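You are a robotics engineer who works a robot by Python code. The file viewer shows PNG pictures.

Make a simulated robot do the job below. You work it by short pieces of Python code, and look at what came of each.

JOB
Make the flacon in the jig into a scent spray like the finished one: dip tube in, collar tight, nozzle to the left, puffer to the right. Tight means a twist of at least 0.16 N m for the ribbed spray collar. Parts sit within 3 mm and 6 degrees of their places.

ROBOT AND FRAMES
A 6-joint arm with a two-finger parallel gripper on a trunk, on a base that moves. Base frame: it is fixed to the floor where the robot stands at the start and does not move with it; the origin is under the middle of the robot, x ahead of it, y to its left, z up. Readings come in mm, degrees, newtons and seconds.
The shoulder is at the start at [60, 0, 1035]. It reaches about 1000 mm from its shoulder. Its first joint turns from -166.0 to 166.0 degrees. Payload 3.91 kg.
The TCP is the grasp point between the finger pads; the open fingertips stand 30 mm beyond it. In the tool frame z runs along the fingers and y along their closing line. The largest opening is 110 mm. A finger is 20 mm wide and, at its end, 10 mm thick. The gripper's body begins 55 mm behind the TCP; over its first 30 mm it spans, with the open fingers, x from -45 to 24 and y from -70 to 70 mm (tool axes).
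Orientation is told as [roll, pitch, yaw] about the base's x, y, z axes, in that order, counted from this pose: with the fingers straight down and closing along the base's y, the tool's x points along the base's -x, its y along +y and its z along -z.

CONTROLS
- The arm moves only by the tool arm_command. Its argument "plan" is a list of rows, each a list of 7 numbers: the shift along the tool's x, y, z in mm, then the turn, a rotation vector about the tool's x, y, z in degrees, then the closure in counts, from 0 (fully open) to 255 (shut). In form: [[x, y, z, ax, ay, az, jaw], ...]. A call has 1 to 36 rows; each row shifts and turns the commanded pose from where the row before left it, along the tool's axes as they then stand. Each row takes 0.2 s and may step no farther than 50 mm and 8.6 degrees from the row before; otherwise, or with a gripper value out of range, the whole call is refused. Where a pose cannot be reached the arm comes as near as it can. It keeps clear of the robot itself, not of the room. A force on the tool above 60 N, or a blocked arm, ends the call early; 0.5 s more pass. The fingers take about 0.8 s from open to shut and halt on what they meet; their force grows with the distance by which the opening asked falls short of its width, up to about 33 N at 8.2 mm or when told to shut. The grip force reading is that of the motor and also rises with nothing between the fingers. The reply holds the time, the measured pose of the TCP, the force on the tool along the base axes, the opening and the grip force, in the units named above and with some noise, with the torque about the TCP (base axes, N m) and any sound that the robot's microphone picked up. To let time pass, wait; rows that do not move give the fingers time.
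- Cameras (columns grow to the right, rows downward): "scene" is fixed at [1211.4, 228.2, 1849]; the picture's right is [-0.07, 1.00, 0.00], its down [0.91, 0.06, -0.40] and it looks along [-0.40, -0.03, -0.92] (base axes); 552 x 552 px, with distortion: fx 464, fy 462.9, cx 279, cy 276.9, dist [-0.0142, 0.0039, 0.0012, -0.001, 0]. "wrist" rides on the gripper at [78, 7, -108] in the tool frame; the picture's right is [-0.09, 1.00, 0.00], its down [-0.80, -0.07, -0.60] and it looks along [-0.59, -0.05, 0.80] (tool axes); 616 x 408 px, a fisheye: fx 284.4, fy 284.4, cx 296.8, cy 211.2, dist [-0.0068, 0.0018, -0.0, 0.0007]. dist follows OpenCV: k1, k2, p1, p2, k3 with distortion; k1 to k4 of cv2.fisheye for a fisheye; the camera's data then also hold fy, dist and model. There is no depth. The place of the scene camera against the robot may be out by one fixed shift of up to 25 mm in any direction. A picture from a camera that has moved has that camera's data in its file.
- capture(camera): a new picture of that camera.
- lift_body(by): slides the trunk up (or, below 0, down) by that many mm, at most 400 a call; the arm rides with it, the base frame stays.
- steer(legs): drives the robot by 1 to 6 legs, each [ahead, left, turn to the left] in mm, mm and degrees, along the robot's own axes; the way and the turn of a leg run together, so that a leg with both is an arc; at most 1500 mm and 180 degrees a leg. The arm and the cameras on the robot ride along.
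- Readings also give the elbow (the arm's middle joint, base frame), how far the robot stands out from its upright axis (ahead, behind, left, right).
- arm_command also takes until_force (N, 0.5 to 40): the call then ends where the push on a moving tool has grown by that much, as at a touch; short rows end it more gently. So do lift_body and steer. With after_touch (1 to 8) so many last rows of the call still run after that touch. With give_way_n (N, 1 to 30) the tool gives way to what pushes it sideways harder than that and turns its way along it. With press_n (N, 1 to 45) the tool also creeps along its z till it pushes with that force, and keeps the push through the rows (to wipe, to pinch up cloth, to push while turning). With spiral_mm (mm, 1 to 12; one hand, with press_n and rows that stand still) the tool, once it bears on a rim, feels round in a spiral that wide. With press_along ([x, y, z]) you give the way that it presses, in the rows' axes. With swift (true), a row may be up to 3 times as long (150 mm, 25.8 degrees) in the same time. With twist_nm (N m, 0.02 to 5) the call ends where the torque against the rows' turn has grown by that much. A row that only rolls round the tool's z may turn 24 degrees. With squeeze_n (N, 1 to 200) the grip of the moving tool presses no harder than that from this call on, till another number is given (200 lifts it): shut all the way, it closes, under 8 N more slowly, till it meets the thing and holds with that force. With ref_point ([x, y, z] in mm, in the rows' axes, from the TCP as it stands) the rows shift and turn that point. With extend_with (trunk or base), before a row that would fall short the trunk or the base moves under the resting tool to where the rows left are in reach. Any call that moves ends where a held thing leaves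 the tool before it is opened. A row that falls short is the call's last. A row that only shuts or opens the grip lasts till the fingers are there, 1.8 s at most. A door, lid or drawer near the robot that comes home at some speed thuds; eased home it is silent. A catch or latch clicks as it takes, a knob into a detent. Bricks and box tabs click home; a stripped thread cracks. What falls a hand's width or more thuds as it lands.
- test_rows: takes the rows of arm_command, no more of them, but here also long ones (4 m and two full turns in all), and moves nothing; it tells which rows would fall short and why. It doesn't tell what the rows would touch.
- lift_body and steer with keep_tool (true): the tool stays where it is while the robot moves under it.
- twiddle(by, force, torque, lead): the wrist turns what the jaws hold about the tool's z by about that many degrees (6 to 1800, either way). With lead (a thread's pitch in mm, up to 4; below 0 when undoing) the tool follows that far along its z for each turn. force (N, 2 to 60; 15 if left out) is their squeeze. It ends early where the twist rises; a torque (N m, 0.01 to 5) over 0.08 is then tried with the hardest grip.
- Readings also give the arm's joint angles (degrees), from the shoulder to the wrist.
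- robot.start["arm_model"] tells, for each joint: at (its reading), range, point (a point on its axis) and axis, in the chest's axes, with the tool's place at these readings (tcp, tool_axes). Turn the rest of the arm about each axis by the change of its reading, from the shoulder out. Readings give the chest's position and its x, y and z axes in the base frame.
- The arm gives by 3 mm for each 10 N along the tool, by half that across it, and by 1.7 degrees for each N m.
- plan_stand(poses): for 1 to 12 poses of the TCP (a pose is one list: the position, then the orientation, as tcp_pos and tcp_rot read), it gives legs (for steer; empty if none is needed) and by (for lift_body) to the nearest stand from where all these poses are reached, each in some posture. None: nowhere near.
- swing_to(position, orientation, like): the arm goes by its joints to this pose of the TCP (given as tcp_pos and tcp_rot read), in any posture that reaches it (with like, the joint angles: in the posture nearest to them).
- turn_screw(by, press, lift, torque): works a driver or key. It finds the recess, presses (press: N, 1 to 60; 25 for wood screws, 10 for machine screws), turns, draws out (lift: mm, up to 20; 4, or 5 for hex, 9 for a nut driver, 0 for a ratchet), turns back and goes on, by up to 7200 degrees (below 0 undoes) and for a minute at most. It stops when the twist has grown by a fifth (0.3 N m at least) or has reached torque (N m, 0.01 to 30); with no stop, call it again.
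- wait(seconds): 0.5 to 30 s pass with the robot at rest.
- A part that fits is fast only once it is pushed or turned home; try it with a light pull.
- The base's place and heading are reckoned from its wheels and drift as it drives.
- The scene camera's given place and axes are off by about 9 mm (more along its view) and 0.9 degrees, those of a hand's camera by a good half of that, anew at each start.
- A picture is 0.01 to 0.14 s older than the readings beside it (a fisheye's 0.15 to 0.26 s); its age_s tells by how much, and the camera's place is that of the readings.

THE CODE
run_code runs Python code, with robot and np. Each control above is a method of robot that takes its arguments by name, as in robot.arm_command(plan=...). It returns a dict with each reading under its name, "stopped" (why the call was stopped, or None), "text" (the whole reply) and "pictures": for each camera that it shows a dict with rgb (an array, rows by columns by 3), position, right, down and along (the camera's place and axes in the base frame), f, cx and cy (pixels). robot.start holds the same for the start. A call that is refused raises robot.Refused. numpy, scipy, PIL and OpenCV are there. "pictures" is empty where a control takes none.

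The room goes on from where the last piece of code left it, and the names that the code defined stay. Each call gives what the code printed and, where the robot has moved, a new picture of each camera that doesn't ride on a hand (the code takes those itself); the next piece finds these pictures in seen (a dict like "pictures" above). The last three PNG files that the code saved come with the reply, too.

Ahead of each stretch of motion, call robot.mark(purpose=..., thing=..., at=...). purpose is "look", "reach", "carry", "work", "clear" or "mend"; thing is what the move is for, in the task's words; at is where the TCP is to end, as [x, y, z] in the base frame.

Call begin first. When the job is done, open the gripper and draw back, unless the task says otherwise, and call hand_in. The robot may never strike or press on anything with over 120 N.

Request:
begin()

```text
The code runs in /workdir/runs/start0.
time_s: 0.0
tcp_pos: [543.1, 271.1, 1090.4]
tcp_rot: [-0.2, 0.2, -1.7]
wrist_force: [0.3, -0.2, -0.7]
moment: [0.03, 0.01, 0.01]
grip_width: 110.1
grip_force: 0.0
joint angles: [-36.1, 35.0, 0.0, 66.4, 0.0, 78.6, 37.8]
elbow: [226.9, 120.5, 1416.4]
trunk travel left (down, up): [-450.0, 90.0]
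robot x, y, heading: [1.2, -0.2, 0.3]
stands out: [593.0, 280.0, 376.0, 280.0]
chest position: [0.8, 0.9, 1033.9]
chest axes: [[1.0, 0.0, -0.001], [0.0, 1.0, -0.001], [0.001, 0.001, 1.0]]
at 0 s; pictures: scene
```

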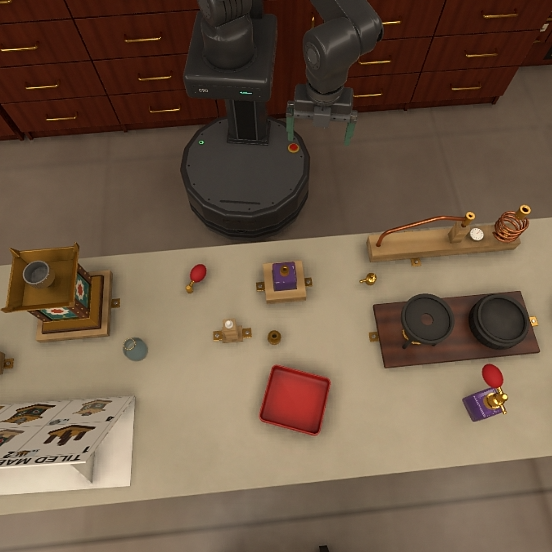

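```python
from PIL import Image
import cv2
print(robot.start.keys())
print(robot.start['arm_model'])
s=robot.start['pictures']['scene']
print({k:v for k,v in s.items() if k!='rgb'})
def crop(rgb,x0,y0,x1,y1,k,name):
    im=Image.fromarray(rgb).crop((x0,y0,x1,y1)).resize(((x1-x0)*k,(y1-y0)*k),Image.BICUBIC); im.save(name)
crop(s['rgb'],170,240,400,370,5,'a.png')
crop(s['rgb'],440,345,540,435,8,'b.png')
r=robot.capture(camera='wrist')
w=r['pictures']['wrist']
print({k:v for k,v in w.items() if k!='rgb'})
crop(w['rgb'],0,0,616,408,2,'c.png')
```

```text
dict_keys(['stopped', 'text', 'time_s', 'tcp_pos', 'tcp_rot', 'wrist_force', 'moment', 'grip_width', 'grip_force', 'joint angles', 'elbow', 'trunk travel left (down, up)', 'robot x, y, heading', 'stands out', 'chest position', 'chest axes', 'pictures', 'arm_model'])
{'at': [-36.08, 35.04, 0.0, 66.35, -0.01, 78.61, 37.78], 'range': [[-164.0, 164.0], [-84.0, 118.0], [0.0, 0.0], [2.0, 152.0], [-164.0, 164.0], [-115.0, 115.0], [-172.0, 172.0]], 'point': [[59.1, -0.9, -179.8], [58.9, -1.1, 0.2], [118.7, 42.5, 105.9], [225.0, 119.8, 381.2], [308.4, 180.6, 309.6], [540.7, 269.3, 261.6], [540.8, 269.4, 191.6]], 'axis': [[0.001, 0.001, -1.0], [-0.5889, 0.8082, 0.0002], [0.0, 0.0, 0.0], [-0.5889, 0.8082, 0.0002], [0.7925, 0.5775, -0.1961], [-0.5889, 0.8082, 0.0001], [0.0011, 0.001, -1.0]], 'slides': [False, False, False, False, False, False, False], 'tcp': [540.9, 269.5, 56.6], 'tool_axes': [[-0.9996, 0.0296, -0.0011], [0.0296, 0.9996, 0.001], [0.0011, 0.001, -1.0]]}
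{'position': array([1211.4,  228.2, 1849. ]), 'right': array([-0.07  ,  0.9975,  0.    ]), 'down': array([ 0.9134,  0.0641, -0.402 ]), 'along': array([-0.401 , -0.0281, -0.9157]), 'f': 464.0, 'cx': 279.0, 'cy': 276.9, 'fy': 462.9, 'dist': array([-0.0142,  0.0039,  0.0012, -0.001 ,  0.    ]), 'model': 'radial', 'age_s': 0.05}
{'position': array([ 466. ,  280.5, 1198.6]), 'right': array([ 0.1172,  0.9931, -0.0012]), 'down': array([ 0.7985, -0.0935,  0.5947]), 'along': array([ 0.5905, -0.0706, -0.8039]), 'f': 284.4, 'cx': 296.8, 'cy': 211.2, 'fy': 284.4, 'dist': array([-0.0068,  0.0018, -0.    ,  0.0007]), 'model': 'fisheye', 'age_s': 0.218}
at 0 s; pictures: a.png, b.png, c.png
```

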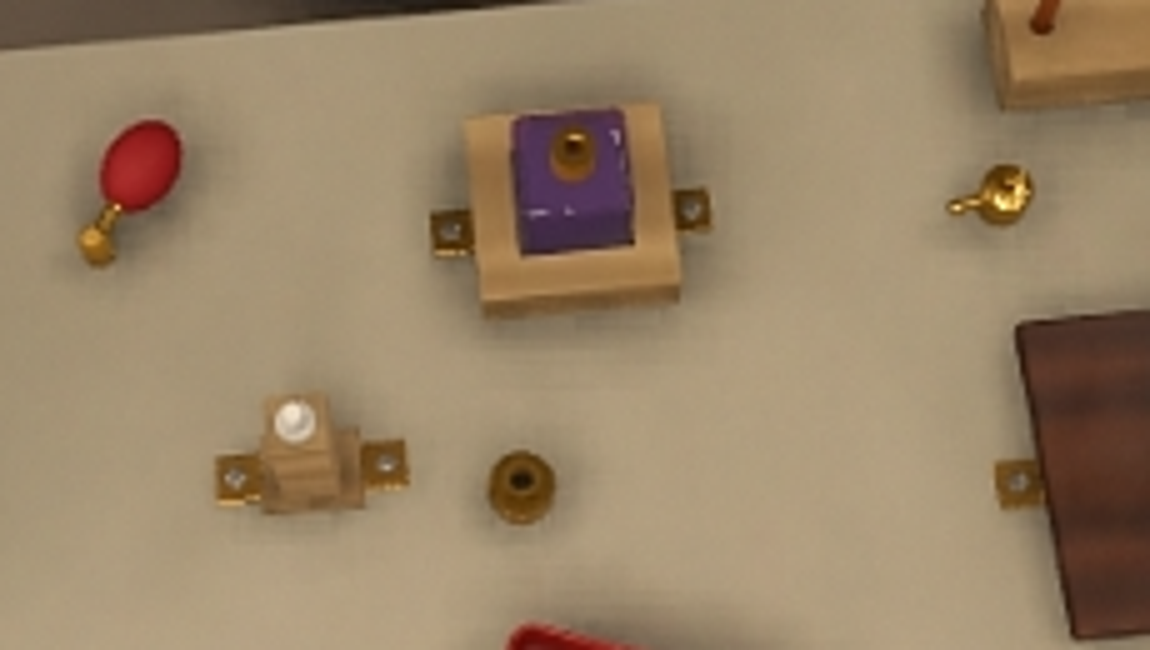

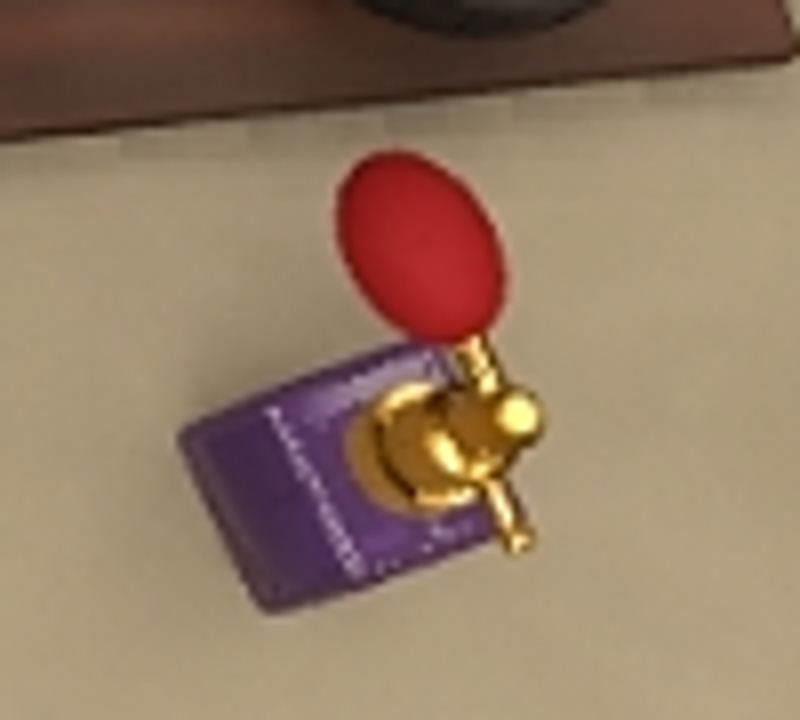

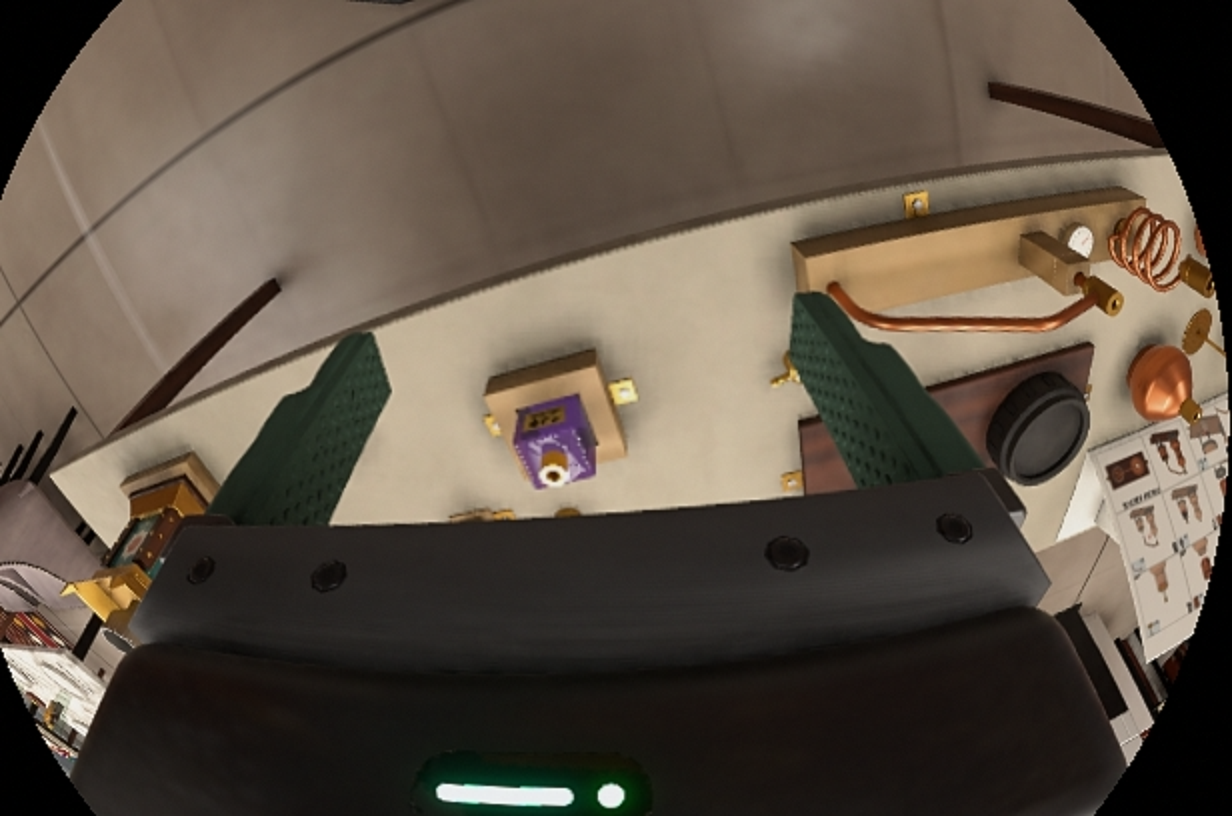

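```python
from scipy.spatial.transform import Rotation as Rot
def ray(p,u,v):
    K=np.array([[p['f'],0,p['cx']],[0,p.get('fy',p['f']),p['cy']],[0,0,1.]])
    pt=np.array([[[u,v]]],float)
    if p['model']=='fisheye':
        x=(u-p['cx'])/p['f']; y=(v-p['cy'])/p['fy']; td=np.hypot(x,y); t=td; k=p['dist']
        for _ in range(20): t=td/(1+k[0]*t**2+k[1]*t**4+k[2]*t**6+k[3]*t**8)
        d=np.array([x/td*np.sin(t),y/td*np.sin(t),np.cos(t)])
    else:
        n=cv2.undistortPoints(pt,K,np.array(p['dist']))[0,0]; d=np.array([n[0],n[1],1.])
    d=d[0]*p['right']+d[1]*p['down']+d[2]*p['along']
    return np.array(p['position'],float),d/np.linalg.norm(d)
def proj(p,X):
    X=np.array(X,float)-p['position']; c=np.array([X@p['right'],X@p['down'],X@p['along']])
    k=p['dist']
    if p['model']=='fisheye':
        rr=np.hypot(c[0],c[1]); t=np.arctan2(rr,c[2]); td=t*(1+k[0]*t**2+k[1]*t**4+k[2]*t**6+k[3]*t**8)
        return np.array([p['cx']+p['f']*td*c[0]/rr,p['cy']+p['fy']*td*c[1]/rr])
    K=np.array([[p['f'],0,p['cx']],[0,p['fy'],p['cy']],[0,0,1.]])
    return cv2.projectPoints(c[None],np.zeros(3),np.zeros(3),K,np.array(k))[0][0,0]
def onz(p,u,v,z):
    o,d=ray(p,u,v); return o+d*(z-o[2])/d[2]
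def tri(obs):
    A=np.zeros((3,3));b=np.zeros(3);R=[ray(*o) for o in obs]
    for o,d in R:
        M=np.eye(3)-np.outer(d,d);A+=M;b+=M@o
    X=np.linalg.solve(A,b)
    return X.round(1),[round(float(np.linalg.norm(np.cross(X-o,d))),1) for o,d in R]
s0=s;w0=w
def S(x,y): return (s0,170+(x+.5)/5-.5,240+(y+.5)/5-.5)
def W(x,y): return (w0,(x+.5)/2-.5,(y+.5)/2-.5)
print('neck',tri([S(574,143),W(554,474)]))
print('screwL',tri([S(692,209),W(623,391)]))
print('screwR',tri([S(450,231),W(492,425)]))
print('screw board',tri([S(1018,482),W(792,481)]))
print('nozzle tip',tri([S(955,206),W(776,383)]))
crop(w0['rgb'],220,160,430,270,6,'c.png')
crop(s0['rgb'],200,310,300,355,12,'a.png')
crop(s0['rgb'],0,380,150,500,6,'b.png')
```

```text
neck (array([757.5, 211.4, 864.2]), [2.5, 2.5])
screwL (array([747. , 271. , 771.8]), [2.0, 2.0])
screwR (array([768.6, 148.1, 774.8]), [0.4, 0.4])
screw board (array([878.2, 436.7, 773.3]), [5.1, 5.1])
nozzle tip (array([742.3, 404. , 788.6]), [5.0, 5.0])
at 0 s; pictures: c.png, a.png, b.png
```

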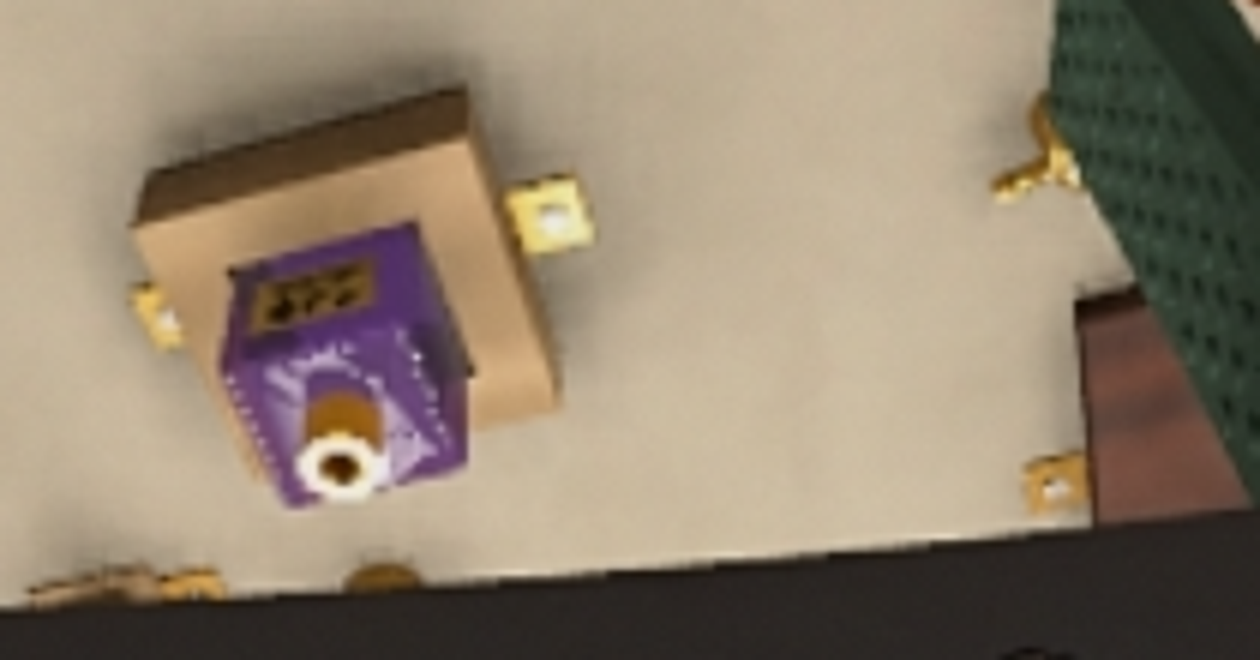

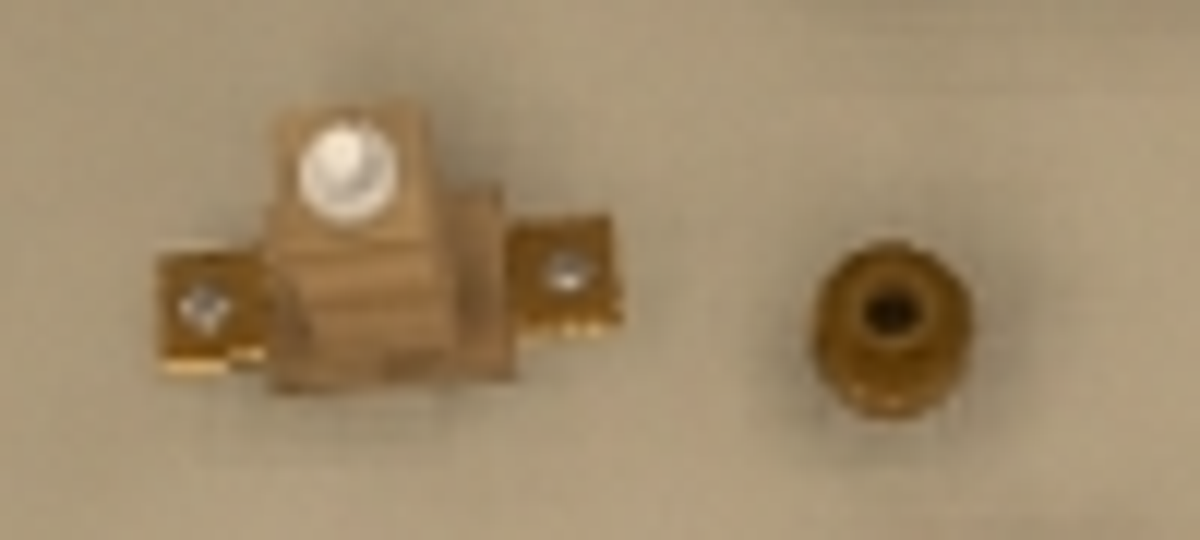

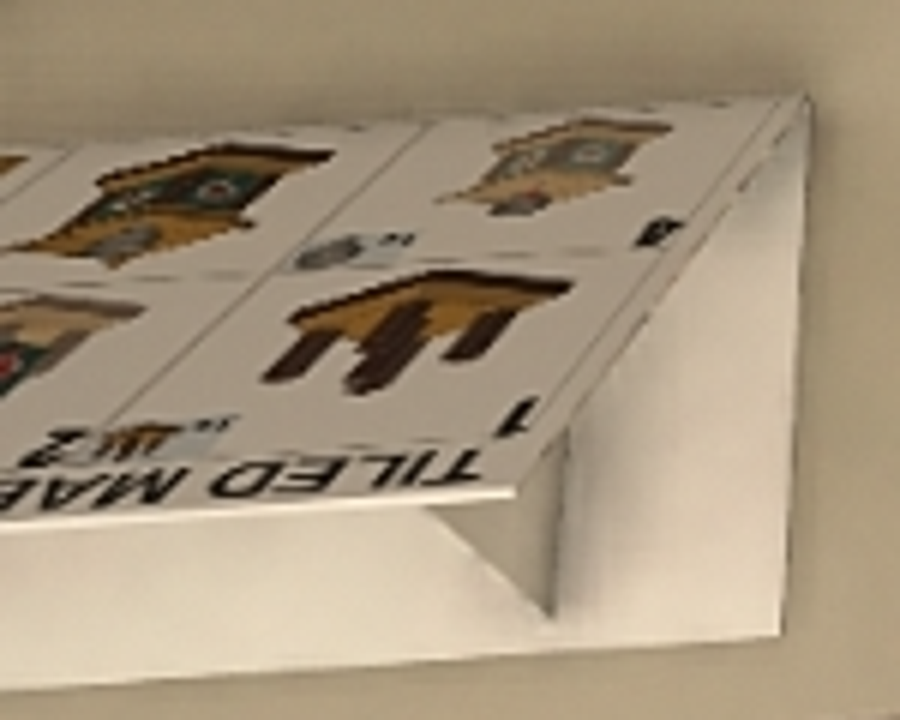

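```python
Z=771
for n,(u,v,z) in dict(edge1=(0,265,Z),edge2=(276,241,Z),edge3=(552,218,Z),puffbulb=(198,273,Z+15),puffcap=(189.3,288.6,Z+20),head=(371.5,278.3,Z+15),collar=(273.8,337,Z+10),standL=(246.7,332,Z+3),standR=(216.6,335,Z+3),fin=(481,406,Z)).items():
    print(n,onz(s0,u,v,z).round(1))
for z in (820,840,860,880): print('tube',onz(s0,228.5,323.8,z).round(1))
for z in (880,900,920,940): print('fin top',onz(s0,504,396.2,z).round(1))
print(robot.plan_stand(poses=[[757,211,950,0,0,10],[870,90,950,0,0,10],[880,190,800,0,0,10],[745,420,800,0,0,10],[760,0,800,0,0,10]]))
# averaged scene picture
ims=[robot.capture(camera='scene')['pictures']['scene']['rgb'].astype(float) for _ in range(6)]
avg=np.mean(ims,0).astype(np.uint8)
def cropL(rgb,x0,y0,x1,y1,k,name,g=1.0):
    a=(255*(rgb/255.)**g).astype(np.uint8)
    Image.fromarray(a).crop((x0,y0,x1,y1)).resize(((x1-x0)*k,(y1-y0)*k),Image.LANCZOS).save(name)
cropL(avg,455,355,525,425,14,'a.png',.8)
cropL(avg,175,255,220,300,16,'b.png',.8)
cropL(avg,350,262,390,296,18,'c.png',.8)
```

```text
edge1 [ 755.6 -523.7  771. ]
edge2 [636.9 180.  771. ]
edge3 [513.  920.1 771. ]
puffbulb [749.4  -8.1 786. ]
puffcap [795.  -22.4 791. ]
head [733.5 426.7 786. ]
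collar [900.6 194.1 781. ]
standL [890.7 127.9 774. ]
standR [903.2  56.7 774. ]
fin [1026.6  674.9  771. ]
tube [887.7  88.2 820. ]
tube [894.   90.9 840. ]
tube [900.3  93.6 860. ]
tube [906.6  96.4 880. ]
fin top [1022.3  679.2  880. ]
fin top [1026.2  669.9  900. ]
fin top [1030.1  660.6  920. ]
fin top [1034.   651.3  940. ]
{'stopped': None, 'text': 'legs: [[225.0, 0.0, 0.0]]\nby: 0.0', 'legs': [[225.0, 0.0, 0.0]], 'by': 0.0, 'pictures': {}}
at 0 s; pictures: scene, a.png, b.png, c.png
```

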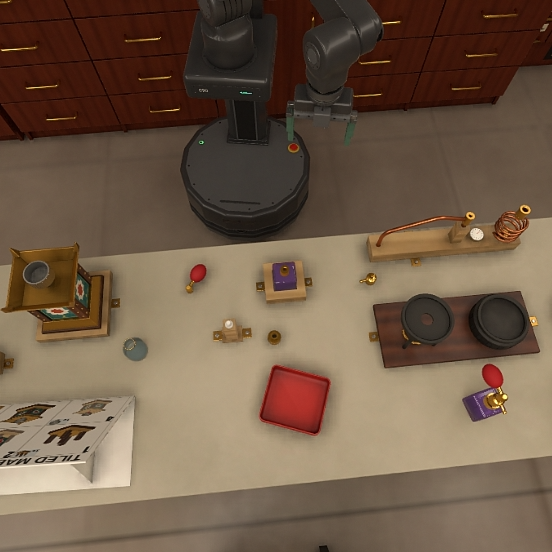

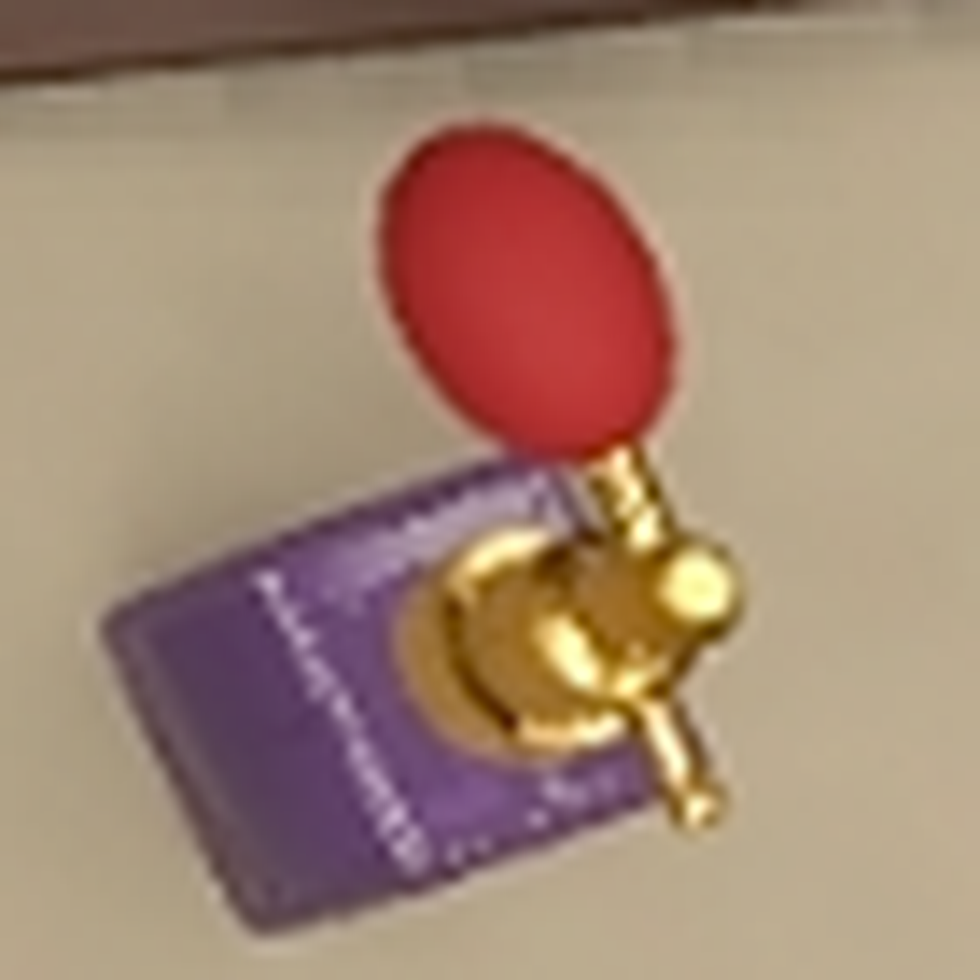

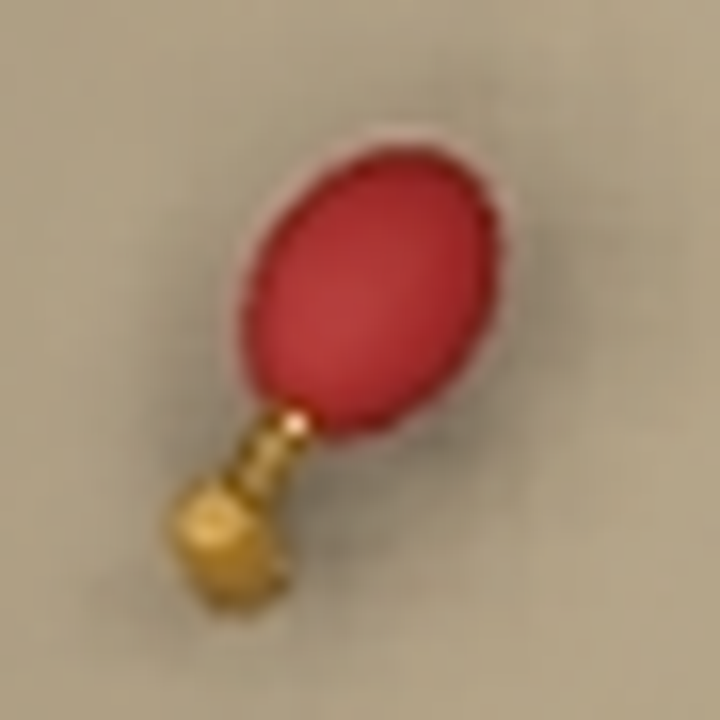

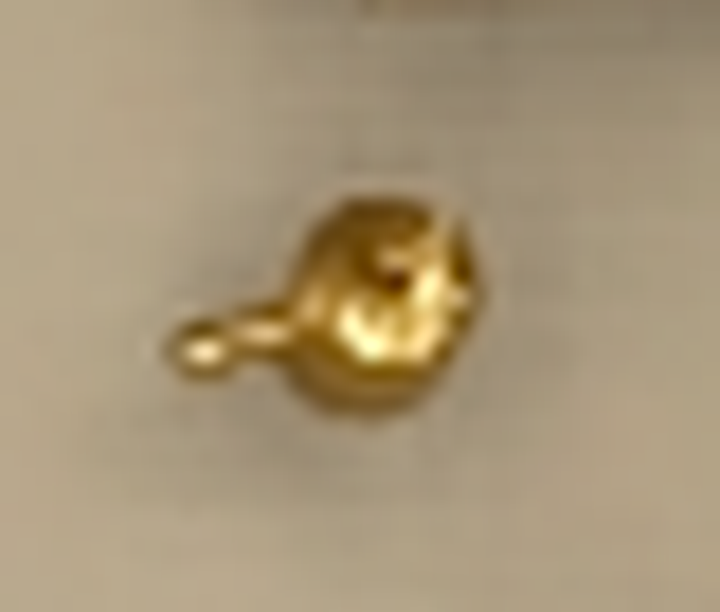

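```python
print(tri([(s0,469,215),W(1110,298)]))
robot.mark(purpose='reach',thing='dip tube',at=[748,481,1090])
r=robot.steer(legs=[[270,97,9.5]])
print(r['text'])
LOG=[]
def shot(name=None,n=1):
    r=robot.capture(camera='wrist'); p=dict(r['pictures']['wrist'])
    if n>1:
        ims=[p['rgb'].astype(float)]; P=[r['tcp_pos']]; Q=[r['tcp_rot']]
        for _ in range(n-1):
            q=robot.capture(camera='wrist'); ims.append(q['pictures']['wrist']['rgb'].astype(float)); P.append(q['tcp_pos']); Q.append(q['tcp_rot'])
        p['rgb']=np.mean(ims[1:] if n>2 else ims,0).round().astype(np.uint8); p['tcp']=np.mean(P,0); p['rot']=np.mean(Q,0)
    else: p['tcp']=np.array(r['tcp_pos']); p['rot']=np.array(r['tcp_rot'])
    p['gw']=r['grip_width']; LOG.append(p)
    if name: cropL(p['rgb'],0,0,616,408,2,name)
    print('shot',len(LOG)-1,p['tcp'].round(2),p['rot'].round(2),p['gw'])
    return p
w1=shot('c.png',5)
```

```text
(array([607.2, 638.1, 913.4]), [4.9, 4.9])
time_s: 2.3
tcp_pos: [749.0, 478.4, 1089.5]
tcp_rot: [-0.1, 0.0, 8.0]
wrist_force: [-0.3, 0.6, 1.2]
moment: [-0.01, 0.0, 0.01]
grip_width: 110.1
grip_force: 0.1
joint angles: [-36.1, 35.1, 0.0, 66.2, 0.0, 78.7, 37.8]
elbow: [461.8, 275.6, 1414.1]
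trunk travel left (down, up): [-450.0, 90.0]
robot x, y, heading: [254.8, 117.4, 9.7]
stands out: [594.0, 280.0, 376.0, 280.0]
chest position: [258.9, 120.5, 1034.4]
chest axes: [[0.9859, 0.1676, -0.0012], [-0.1676, 0.9859, -0.0011], [0.001, 0.0013, 1.0]]
Traceback (most recent call last):
  File "code4", line 19, in <module>
    w1=shot('c.png',5)
  File "code4", line 10, in shot
    ims=[p['rgb'].astype(float)]; P=[r['tcp_pos']]; Q=[r['tcp_rot']]
                                     ~^^^^^^^^^^^
KeyError: 'tcp_pos'
at 2 s; pictures: scene
```

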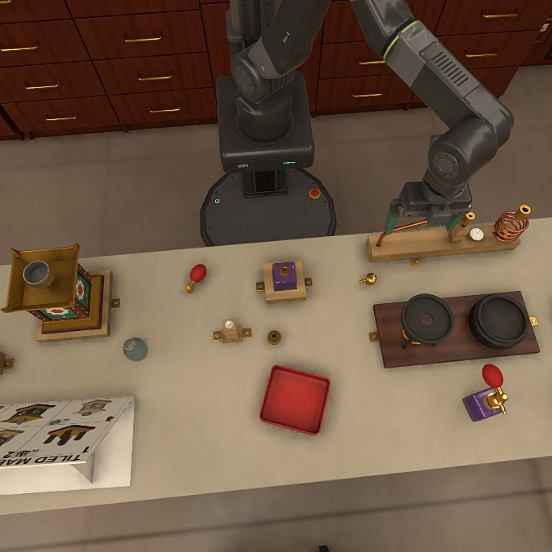

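```python
last=r
q=robot.capture(camera='wrist'); print(q.keys(), q['text'])
for _ in range(4):
    p=robot.capture(camera='wrist')['pictures']['wrist']; print(p['position'],p['right'],p['down'],p['along'])
R0=np.diag([-1.,1,-1])
def Rtool(rot): return Rot.from_euler('xyz',rot,degrees=True).as_matrix()@R0
Rt=Rtool(robot.start['tcp_rot']); print('cam in tool',Rt.T@(w0['position']-np.array(robot.start['tcp_pos'])),[ (Rt.T@w0[k]).round(4) for k in ('right','down','along')])
Rt=Rtool(last['tcp_rot']); print('cam in tool',Rt.T@(p['position']-np.array(last['tcp_pos'])),[ (Rt.T@p[k]).round(4) for k in ('right','down','along')])
def shot(name=None,n=4):
    ps=[robot.capture(camera='wrist')['pictures']['wrist'] for _ in range(n)]
    p=dict(ps[-1]); use=ps[1:] if n>2 else ps
    p['rgb']=np.mean([x['rgb'].astype(float) for x in use],0).round().astype(np.uint8)
    for k in ('position','right','down','along'): p[k]=np.mean([x[k] for x in ps],0)
    p['tcp']=np.array(last['tcp_pos']); p['rot']=np.array(last['tcp_rot']); p['gw']=last['grip_width']; LOG.append(p)
    if name: cropL(p['rgb'],0,0,616,408,2,name)
    print('shot',len(LOG)-1,p['tcp'].round(2),p['rot'].round(2),p['gw'])
    return p
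w1=shot('c.png',5)
```

```text
dict_keys(['stopped', 'text', 'taken', 'pictures']) taken
[ 671.3  474.3 1198.6] [-0.0503  0.9987 -0.0017] [0.8042 0.0416 0.5928] [ 0.5921  0.0284 -0.8053]
[ 671.3  474.3 1198.6] [-0.0503  0.9987 -0.0017] [0.8042 0.0416 0.5928] [ 0.5921  0.0284 -0.8053]
[ 671.3  474.3 1198.6] [-0.0503  0.9987 -0.0017] [0.8042 0.0416 0.5928] [ 0.5921  0.0284 -0.8053]
[ 671.3  474.3 1198.6] [-0.0503  0.9987 -0.0017] [0.8042 0.0416 0.5928] [ 0.5921  0.0284 -0.8053]
cam in tool [  77.72214518    6.7318082  -107.95351271] [array([-0.0877,  0.9961, -0.0026]), array([-0.7988, -0.0719, -0.5972]), array([-0.5951, -0.0503,  0.802 ])]
cam in tool [  77.51443866    6.56322525 -109.11162117] [array([-0.0892,  0.996 , -0.    ]), array([-0.8022, -0.0718, -0.5927]), array([-0.5903, -0.0529,  0.8054])]
shot 0 [ 749.   478.4 1089.5] [-0.1  0.   8. ] 110.1
at 2 s; pictures: c.png
```

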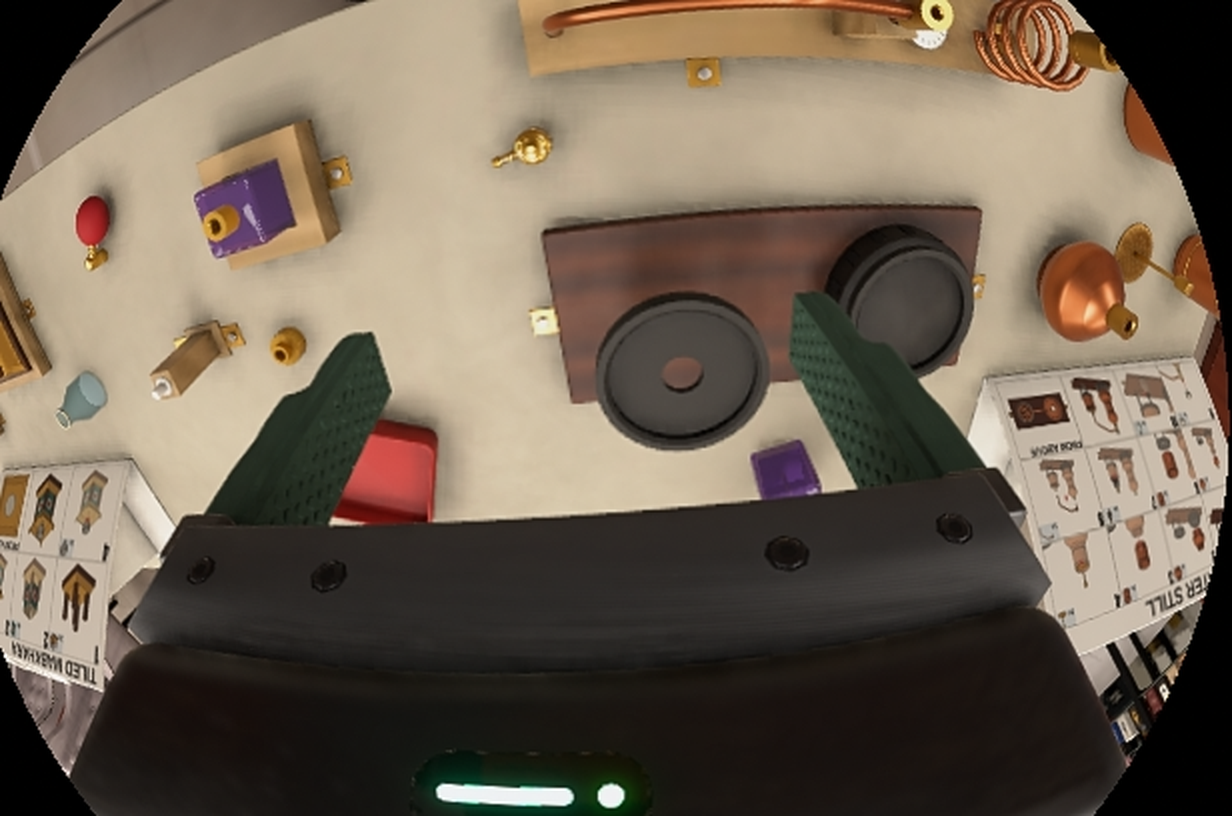

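```python
cropL(w1['rgb'],235,52,290,92,20,'a.png')
cropL(w1['rgb'],65,150,165,210,12,'b.png')
cropL(w1['rgb'],25,50,185,145,8,'c.png')
```

```text
at 2 s; pictures: a.png, b.png, c.png
```

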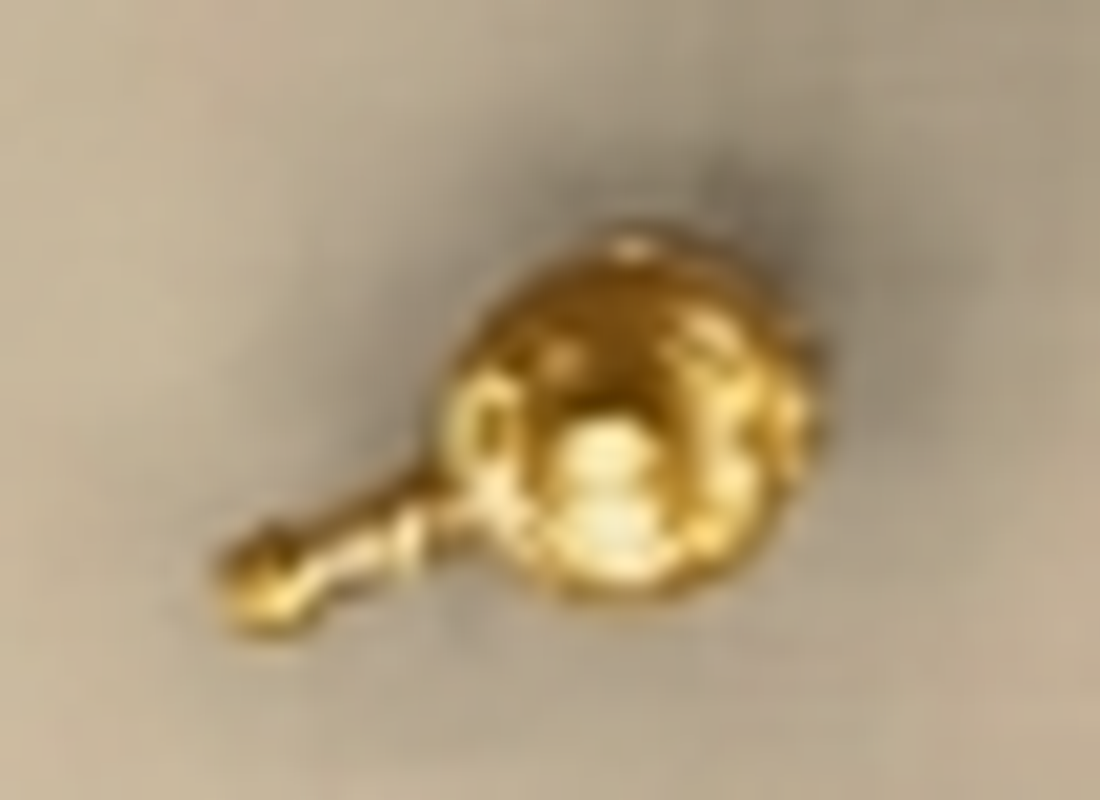

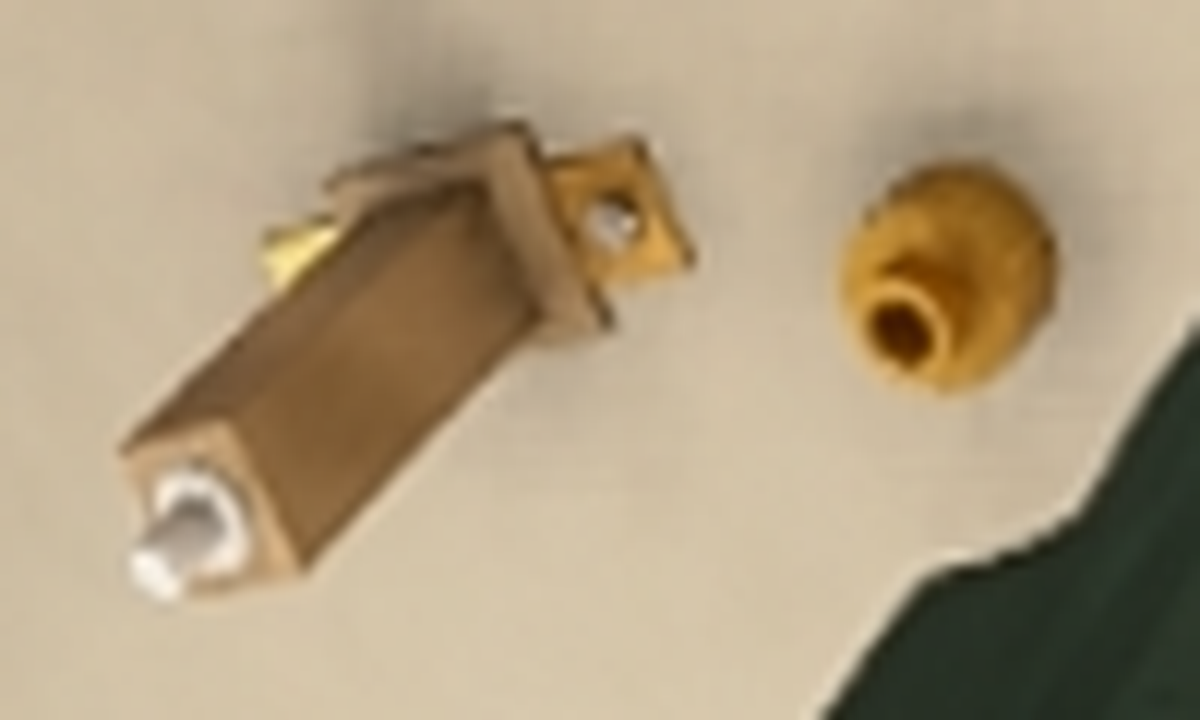

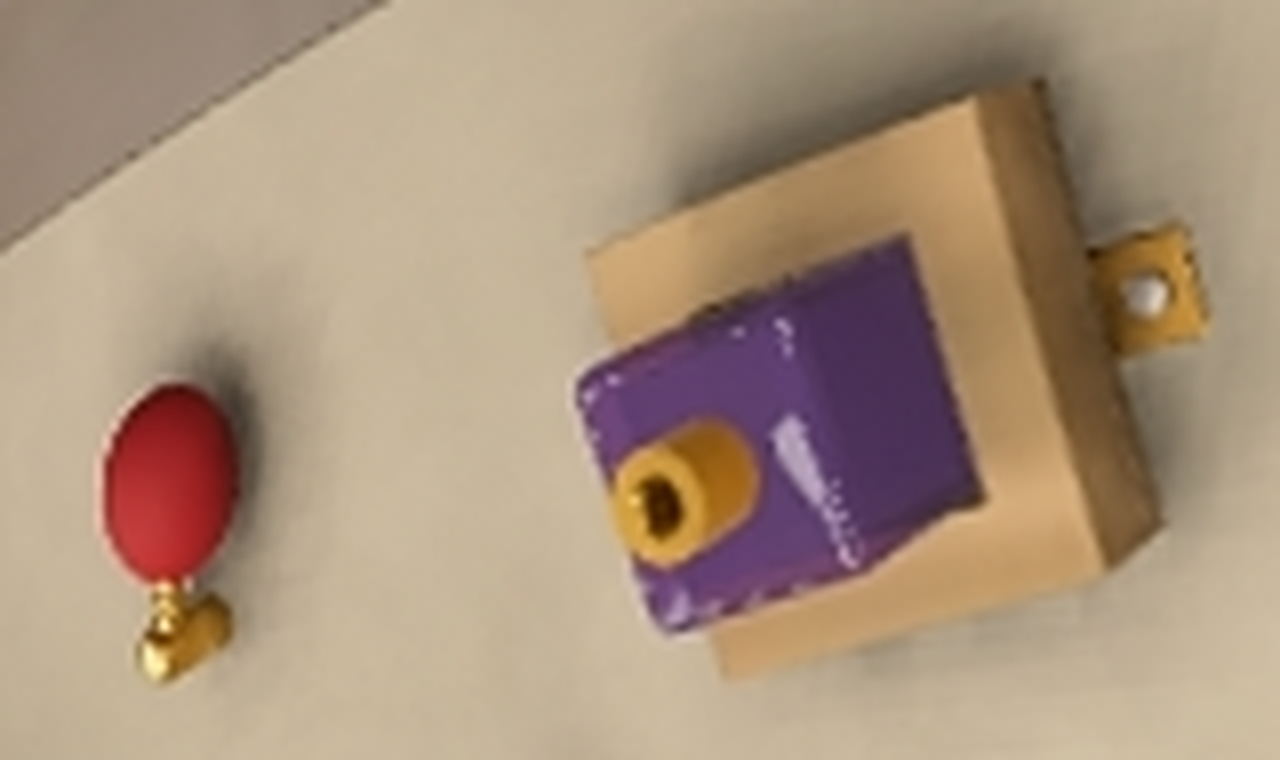

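```python
def C(p,x0,y0,k): return lambda x,y:(p,x0+(x+.5)/k-.5,y0+(y+.5)/k-.5)
A=C(w1,235,52,20);B=C(w1,65,150,12);Cc=C(w1,25,50,8);W1=C(w1,0,0,2)
Sa=C(s0,200,310,12);Sp=C(s0,175,255,16);Sh=C(s0,350,262,18);W0=C(w0,220,160,6)
print('neck w0w1',tri([W0(341,466),Cc(660,507)]),tri([S(574,143),Cc(660,507)]))
print('screwL',tri([W0(551,219),Cc(1147,294)]),tri([S(692,209),Cc(1147,294)]))
print('screwBoard',tri([W0(1056,487),W1(544,321)]),tri([S(1018,482),W1(544,321)]))
print('tube top',tri([Sa(343,148),B(157,571)]))
print('tube flange',tri([Sa(348,173),B(200,522)]))
print('stand screw',tri([Sa(566,270),B(614,218)]))
print('collar top',tri([Sa(890,311),B(900,332)]))
print('puff top',tri([Sp(212,520),Cc(157,660)]))
print('bulb',tri([Sp(370,292),Cc(171,485)]))
print('nozzle tip',tri([Sh(203,349),A(272,585)]),tri([W0(1008,187),A(272,585)]))
print('head top',tri([Sh(398,265),A(606,460)]))
```

```text
neck w0w1 (array([762.7, 212.1, 860. ]), [0.4, 0.4]) (array([759.8, 211.4, 863.8]), [3.6, 3.6])
screwL (array([752.1, 272.7, 767.6]), [0.4, 0.4]) (array([749.6, 271.6, 772.2]), [3.4, 3.4])
screwBoard (array([882. , 442.4, 771.4]), [0.1, 0.1]) (array([880.2, 437.2, 771.4]), [5.5, 5.5])
tube top (array([901.6,  96.5, 868.1]), [4.2, 4.2])
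tube flange (array([901.9,  95.9, 854.8]), [3.9, 3.9])
stand screw (array([894.5, 131.7, 775.2]), [4.7, 4.7])
collar top (array([904. , 197.5, 795.8]), [4.4, 4.4])
puff top (array([796.8, -22.9, 796.4]), [3.9, 3.9])
bulb (array([754.3,  -5.7, 790.6]), [3.7, 3.7])
nozzle tip (array([744.3, 403.6, 785.4]), [4.1, 4.1]) (array([744.8, 408.6, 785.5]), [1.8, 1.8])
head top (array([733.5, 428.9, 794.7]), [3.8, 3.8])
at 2 s; pictures: none, as the robot has not moved
```

```python
from scipy.spatial.transform import Slerp
# nominal camera mount (mean of readings), used to get the tool pose from the camera data
def camR(p):
    M=np.array([p['right'],p['down'],p['along']]).T
    U,_,V=np.linalg.svd(M); return U@V
cmdP=np.array(last['tcp_pos'],float); cmdR=Rtool(last['tcp_rot']); cmdJ=0
def jaw(wd): return float(np.clip(255*(1-wd/110.),0,255))
def rows_for(way,vmax=40,amax=7.5,P=None,R=None,J=None,ease=True):
    # way: list of (pos, rot or None, jaw or None); smooth timing along the polyline
    P=cmdP if P is None else P; R=cmdR if R is None else R; J=cmdJ if J is None else J
    Ps=[np.array(P,float)];Rs=[R];Js=[J]
    for p,ro,j in way:
        Ps.append(np.array(p,float)); Rs.append(Rs[-1] if ro is None else (Rtool(ro) if np.ndim(ro)==1 else ro)); Js.append(Js[-1] if j is None else j)
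    L=[max(np.linalg.norm(Ps[i+1]-Ps[i])/vmax,np.degrees(Rot.from_matrix(Rs[i].T@Rs[i+1]).magnitude())/amax,1e-3) for i in range(len(way))]
    T=np.r_[0,np.cumsum(L)]; sl=Slerp(T,Rot.from_matrix(Rs))
    n=int(np.ceil(T[-1]))+(2 if ease and T[-1]>1 else 0); n=max(n,1)
    wts=np.ones(n)
    if ease and n>=4: wts[0]=.35;wts[-1]=.25;wts[1]=.8;wts[-2]=.6
    elif ease and n==3: wts[:]=[.7,1,.5]
    t=np.cumsum(wts)/wts.sum()*T[-1]; t[-1]=T[-1]
    rows=[];p0=Ps[0];r0=Rs[0]
    for x in t:
        p=np.array([np.interp(x,T,[q[k] for q in Ps]) for k in range(3)]); rr=sl(min(x,T[-1])).as_matrix()
        rows.append([*(r0.T@(p-p0)),*np.degrees(Rot.from_matrix(r0.T@rr).as_rotvec()),int(round(np.interp(x,T,Js)))])
        p0,r0=p,rr
    return [[float(v) for v in r_[:6]]+[r_[6]] for r_ in rows],Ps[-1],Rs[-1],Js[-1]
def show(r):
    print({k:r.get(k) for k in ('time_s','stopped','tcp_pos','tcp_rot','wrist_force','moment','grip_width','grip_force')})
def go(way,vmax=40,amax=7.5,hold=0,ease=True,full=False,**kw):
    global cmdP,cmdR,cmdJ,last
    rows,P,R,J=rows_for(way,vmax,amax,ease=ease)
    rows+= [[0,0,0,0,0,0,rows[-1][6]]]*hold
    r=robot.arm_command(plan=rows,**kw); last=r; cmdJ=J
    if r['stopped'] or 'press_n' in kw or 'give_way_n' in kw:
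        cmdP=np.array(r['tcp_pos'],float); cmdR=R if not ('twist_nm' in kw) else Rtool(r['tcp_rot'])
    else: cmdP,cmdR=P,R
    print(r['text']) if (full or r['stopped']) else show(r)
    return r
robot.mark(purpose='reach',thing='dip tube',at=[902,96,940])
go([([815,270,1000],[0,0,9.7],jaw(70))],full=True)
w2=shot('c.png')
```

```text
time_s: 5.6
tcp_pos: [815.2, 267.7, 1001.3]
tcp_rot: [-0.1, 0.1, 9.8]
wrist_force: [-0.1, 0.0, 0.0]
moment: [-0.02, -0.01, 0.01]
grip_width: 70.0
grip_force: 0.1
joint angles: [-13.3, 35.8, 0.0, 80.8, 0.0, 63.4, 13.2]
elbow: [513.1, 211.2, 1411.6]
joints allow a turn about the tool's z of: [160.0, -180.0]
trunk travel left (down, up): [-450.0, 90.0]
robot x, y, heading: [254.9, 117.5, 9.7]
stands out: [618.0, 280.0, 280.0, 280.0]
chest position: [259.6, 117.8, 1035.0]
chest axes: [[0.9859, 0.1676, -0.0011], [-0.1676, 0.9859, -0.0003], [0.0011, 0.0005, 1.0]]
shot 1 [ 815.2  267.7 1001.3] [-0.1  0.1  9.8] 70.0
at 6 s; pictures: scene, c.png
```

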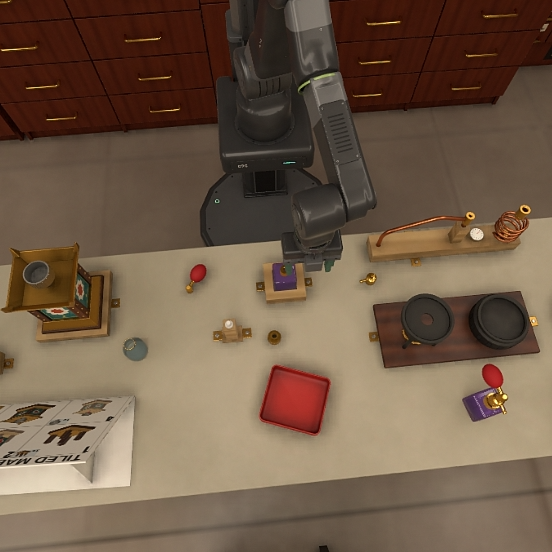

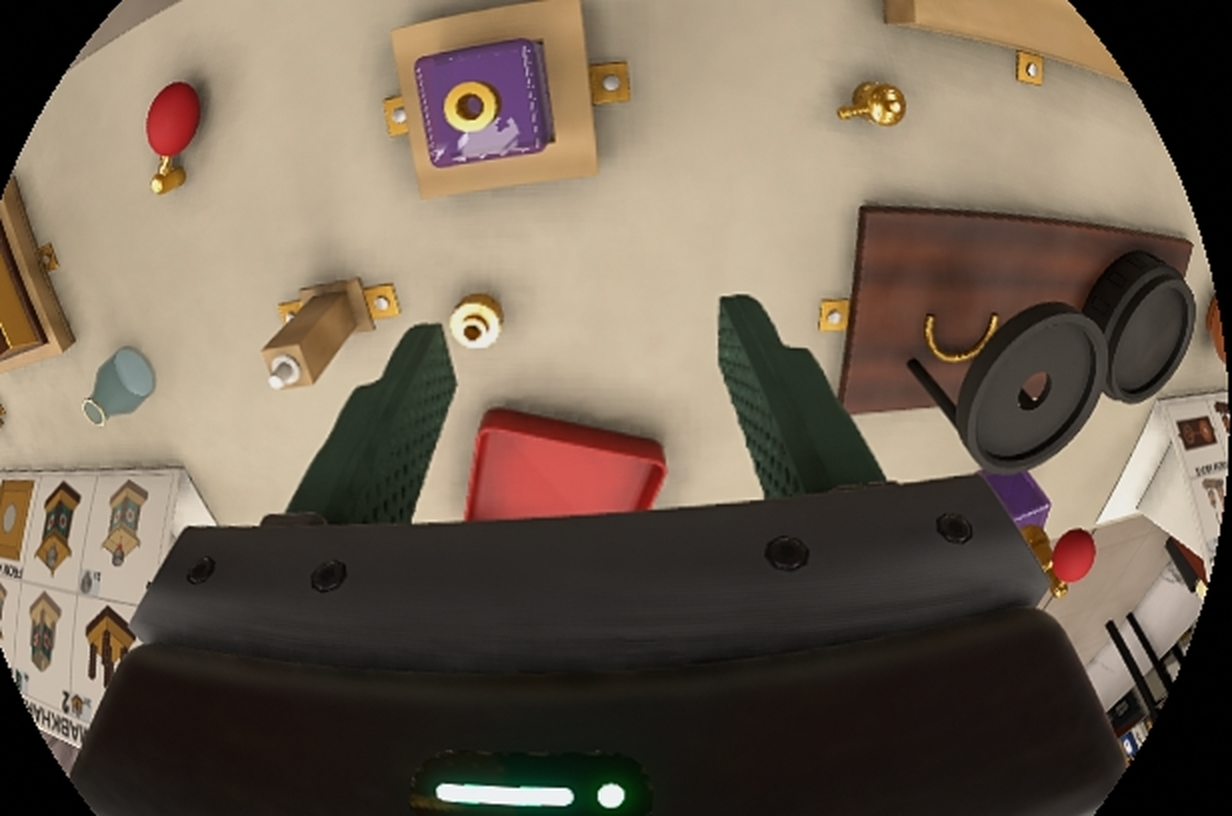

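```python
cropL(w2['rgb'],180,0,325,105,9,'a.png')
cropL(w2['rgb'],480,225,560,310,12,'b.png',.8)
cropL(w2['rgb'],120,130,260,205,9,'c.png')
```

```text
at 6 s; pictures: a.png, b.png, c.png
```

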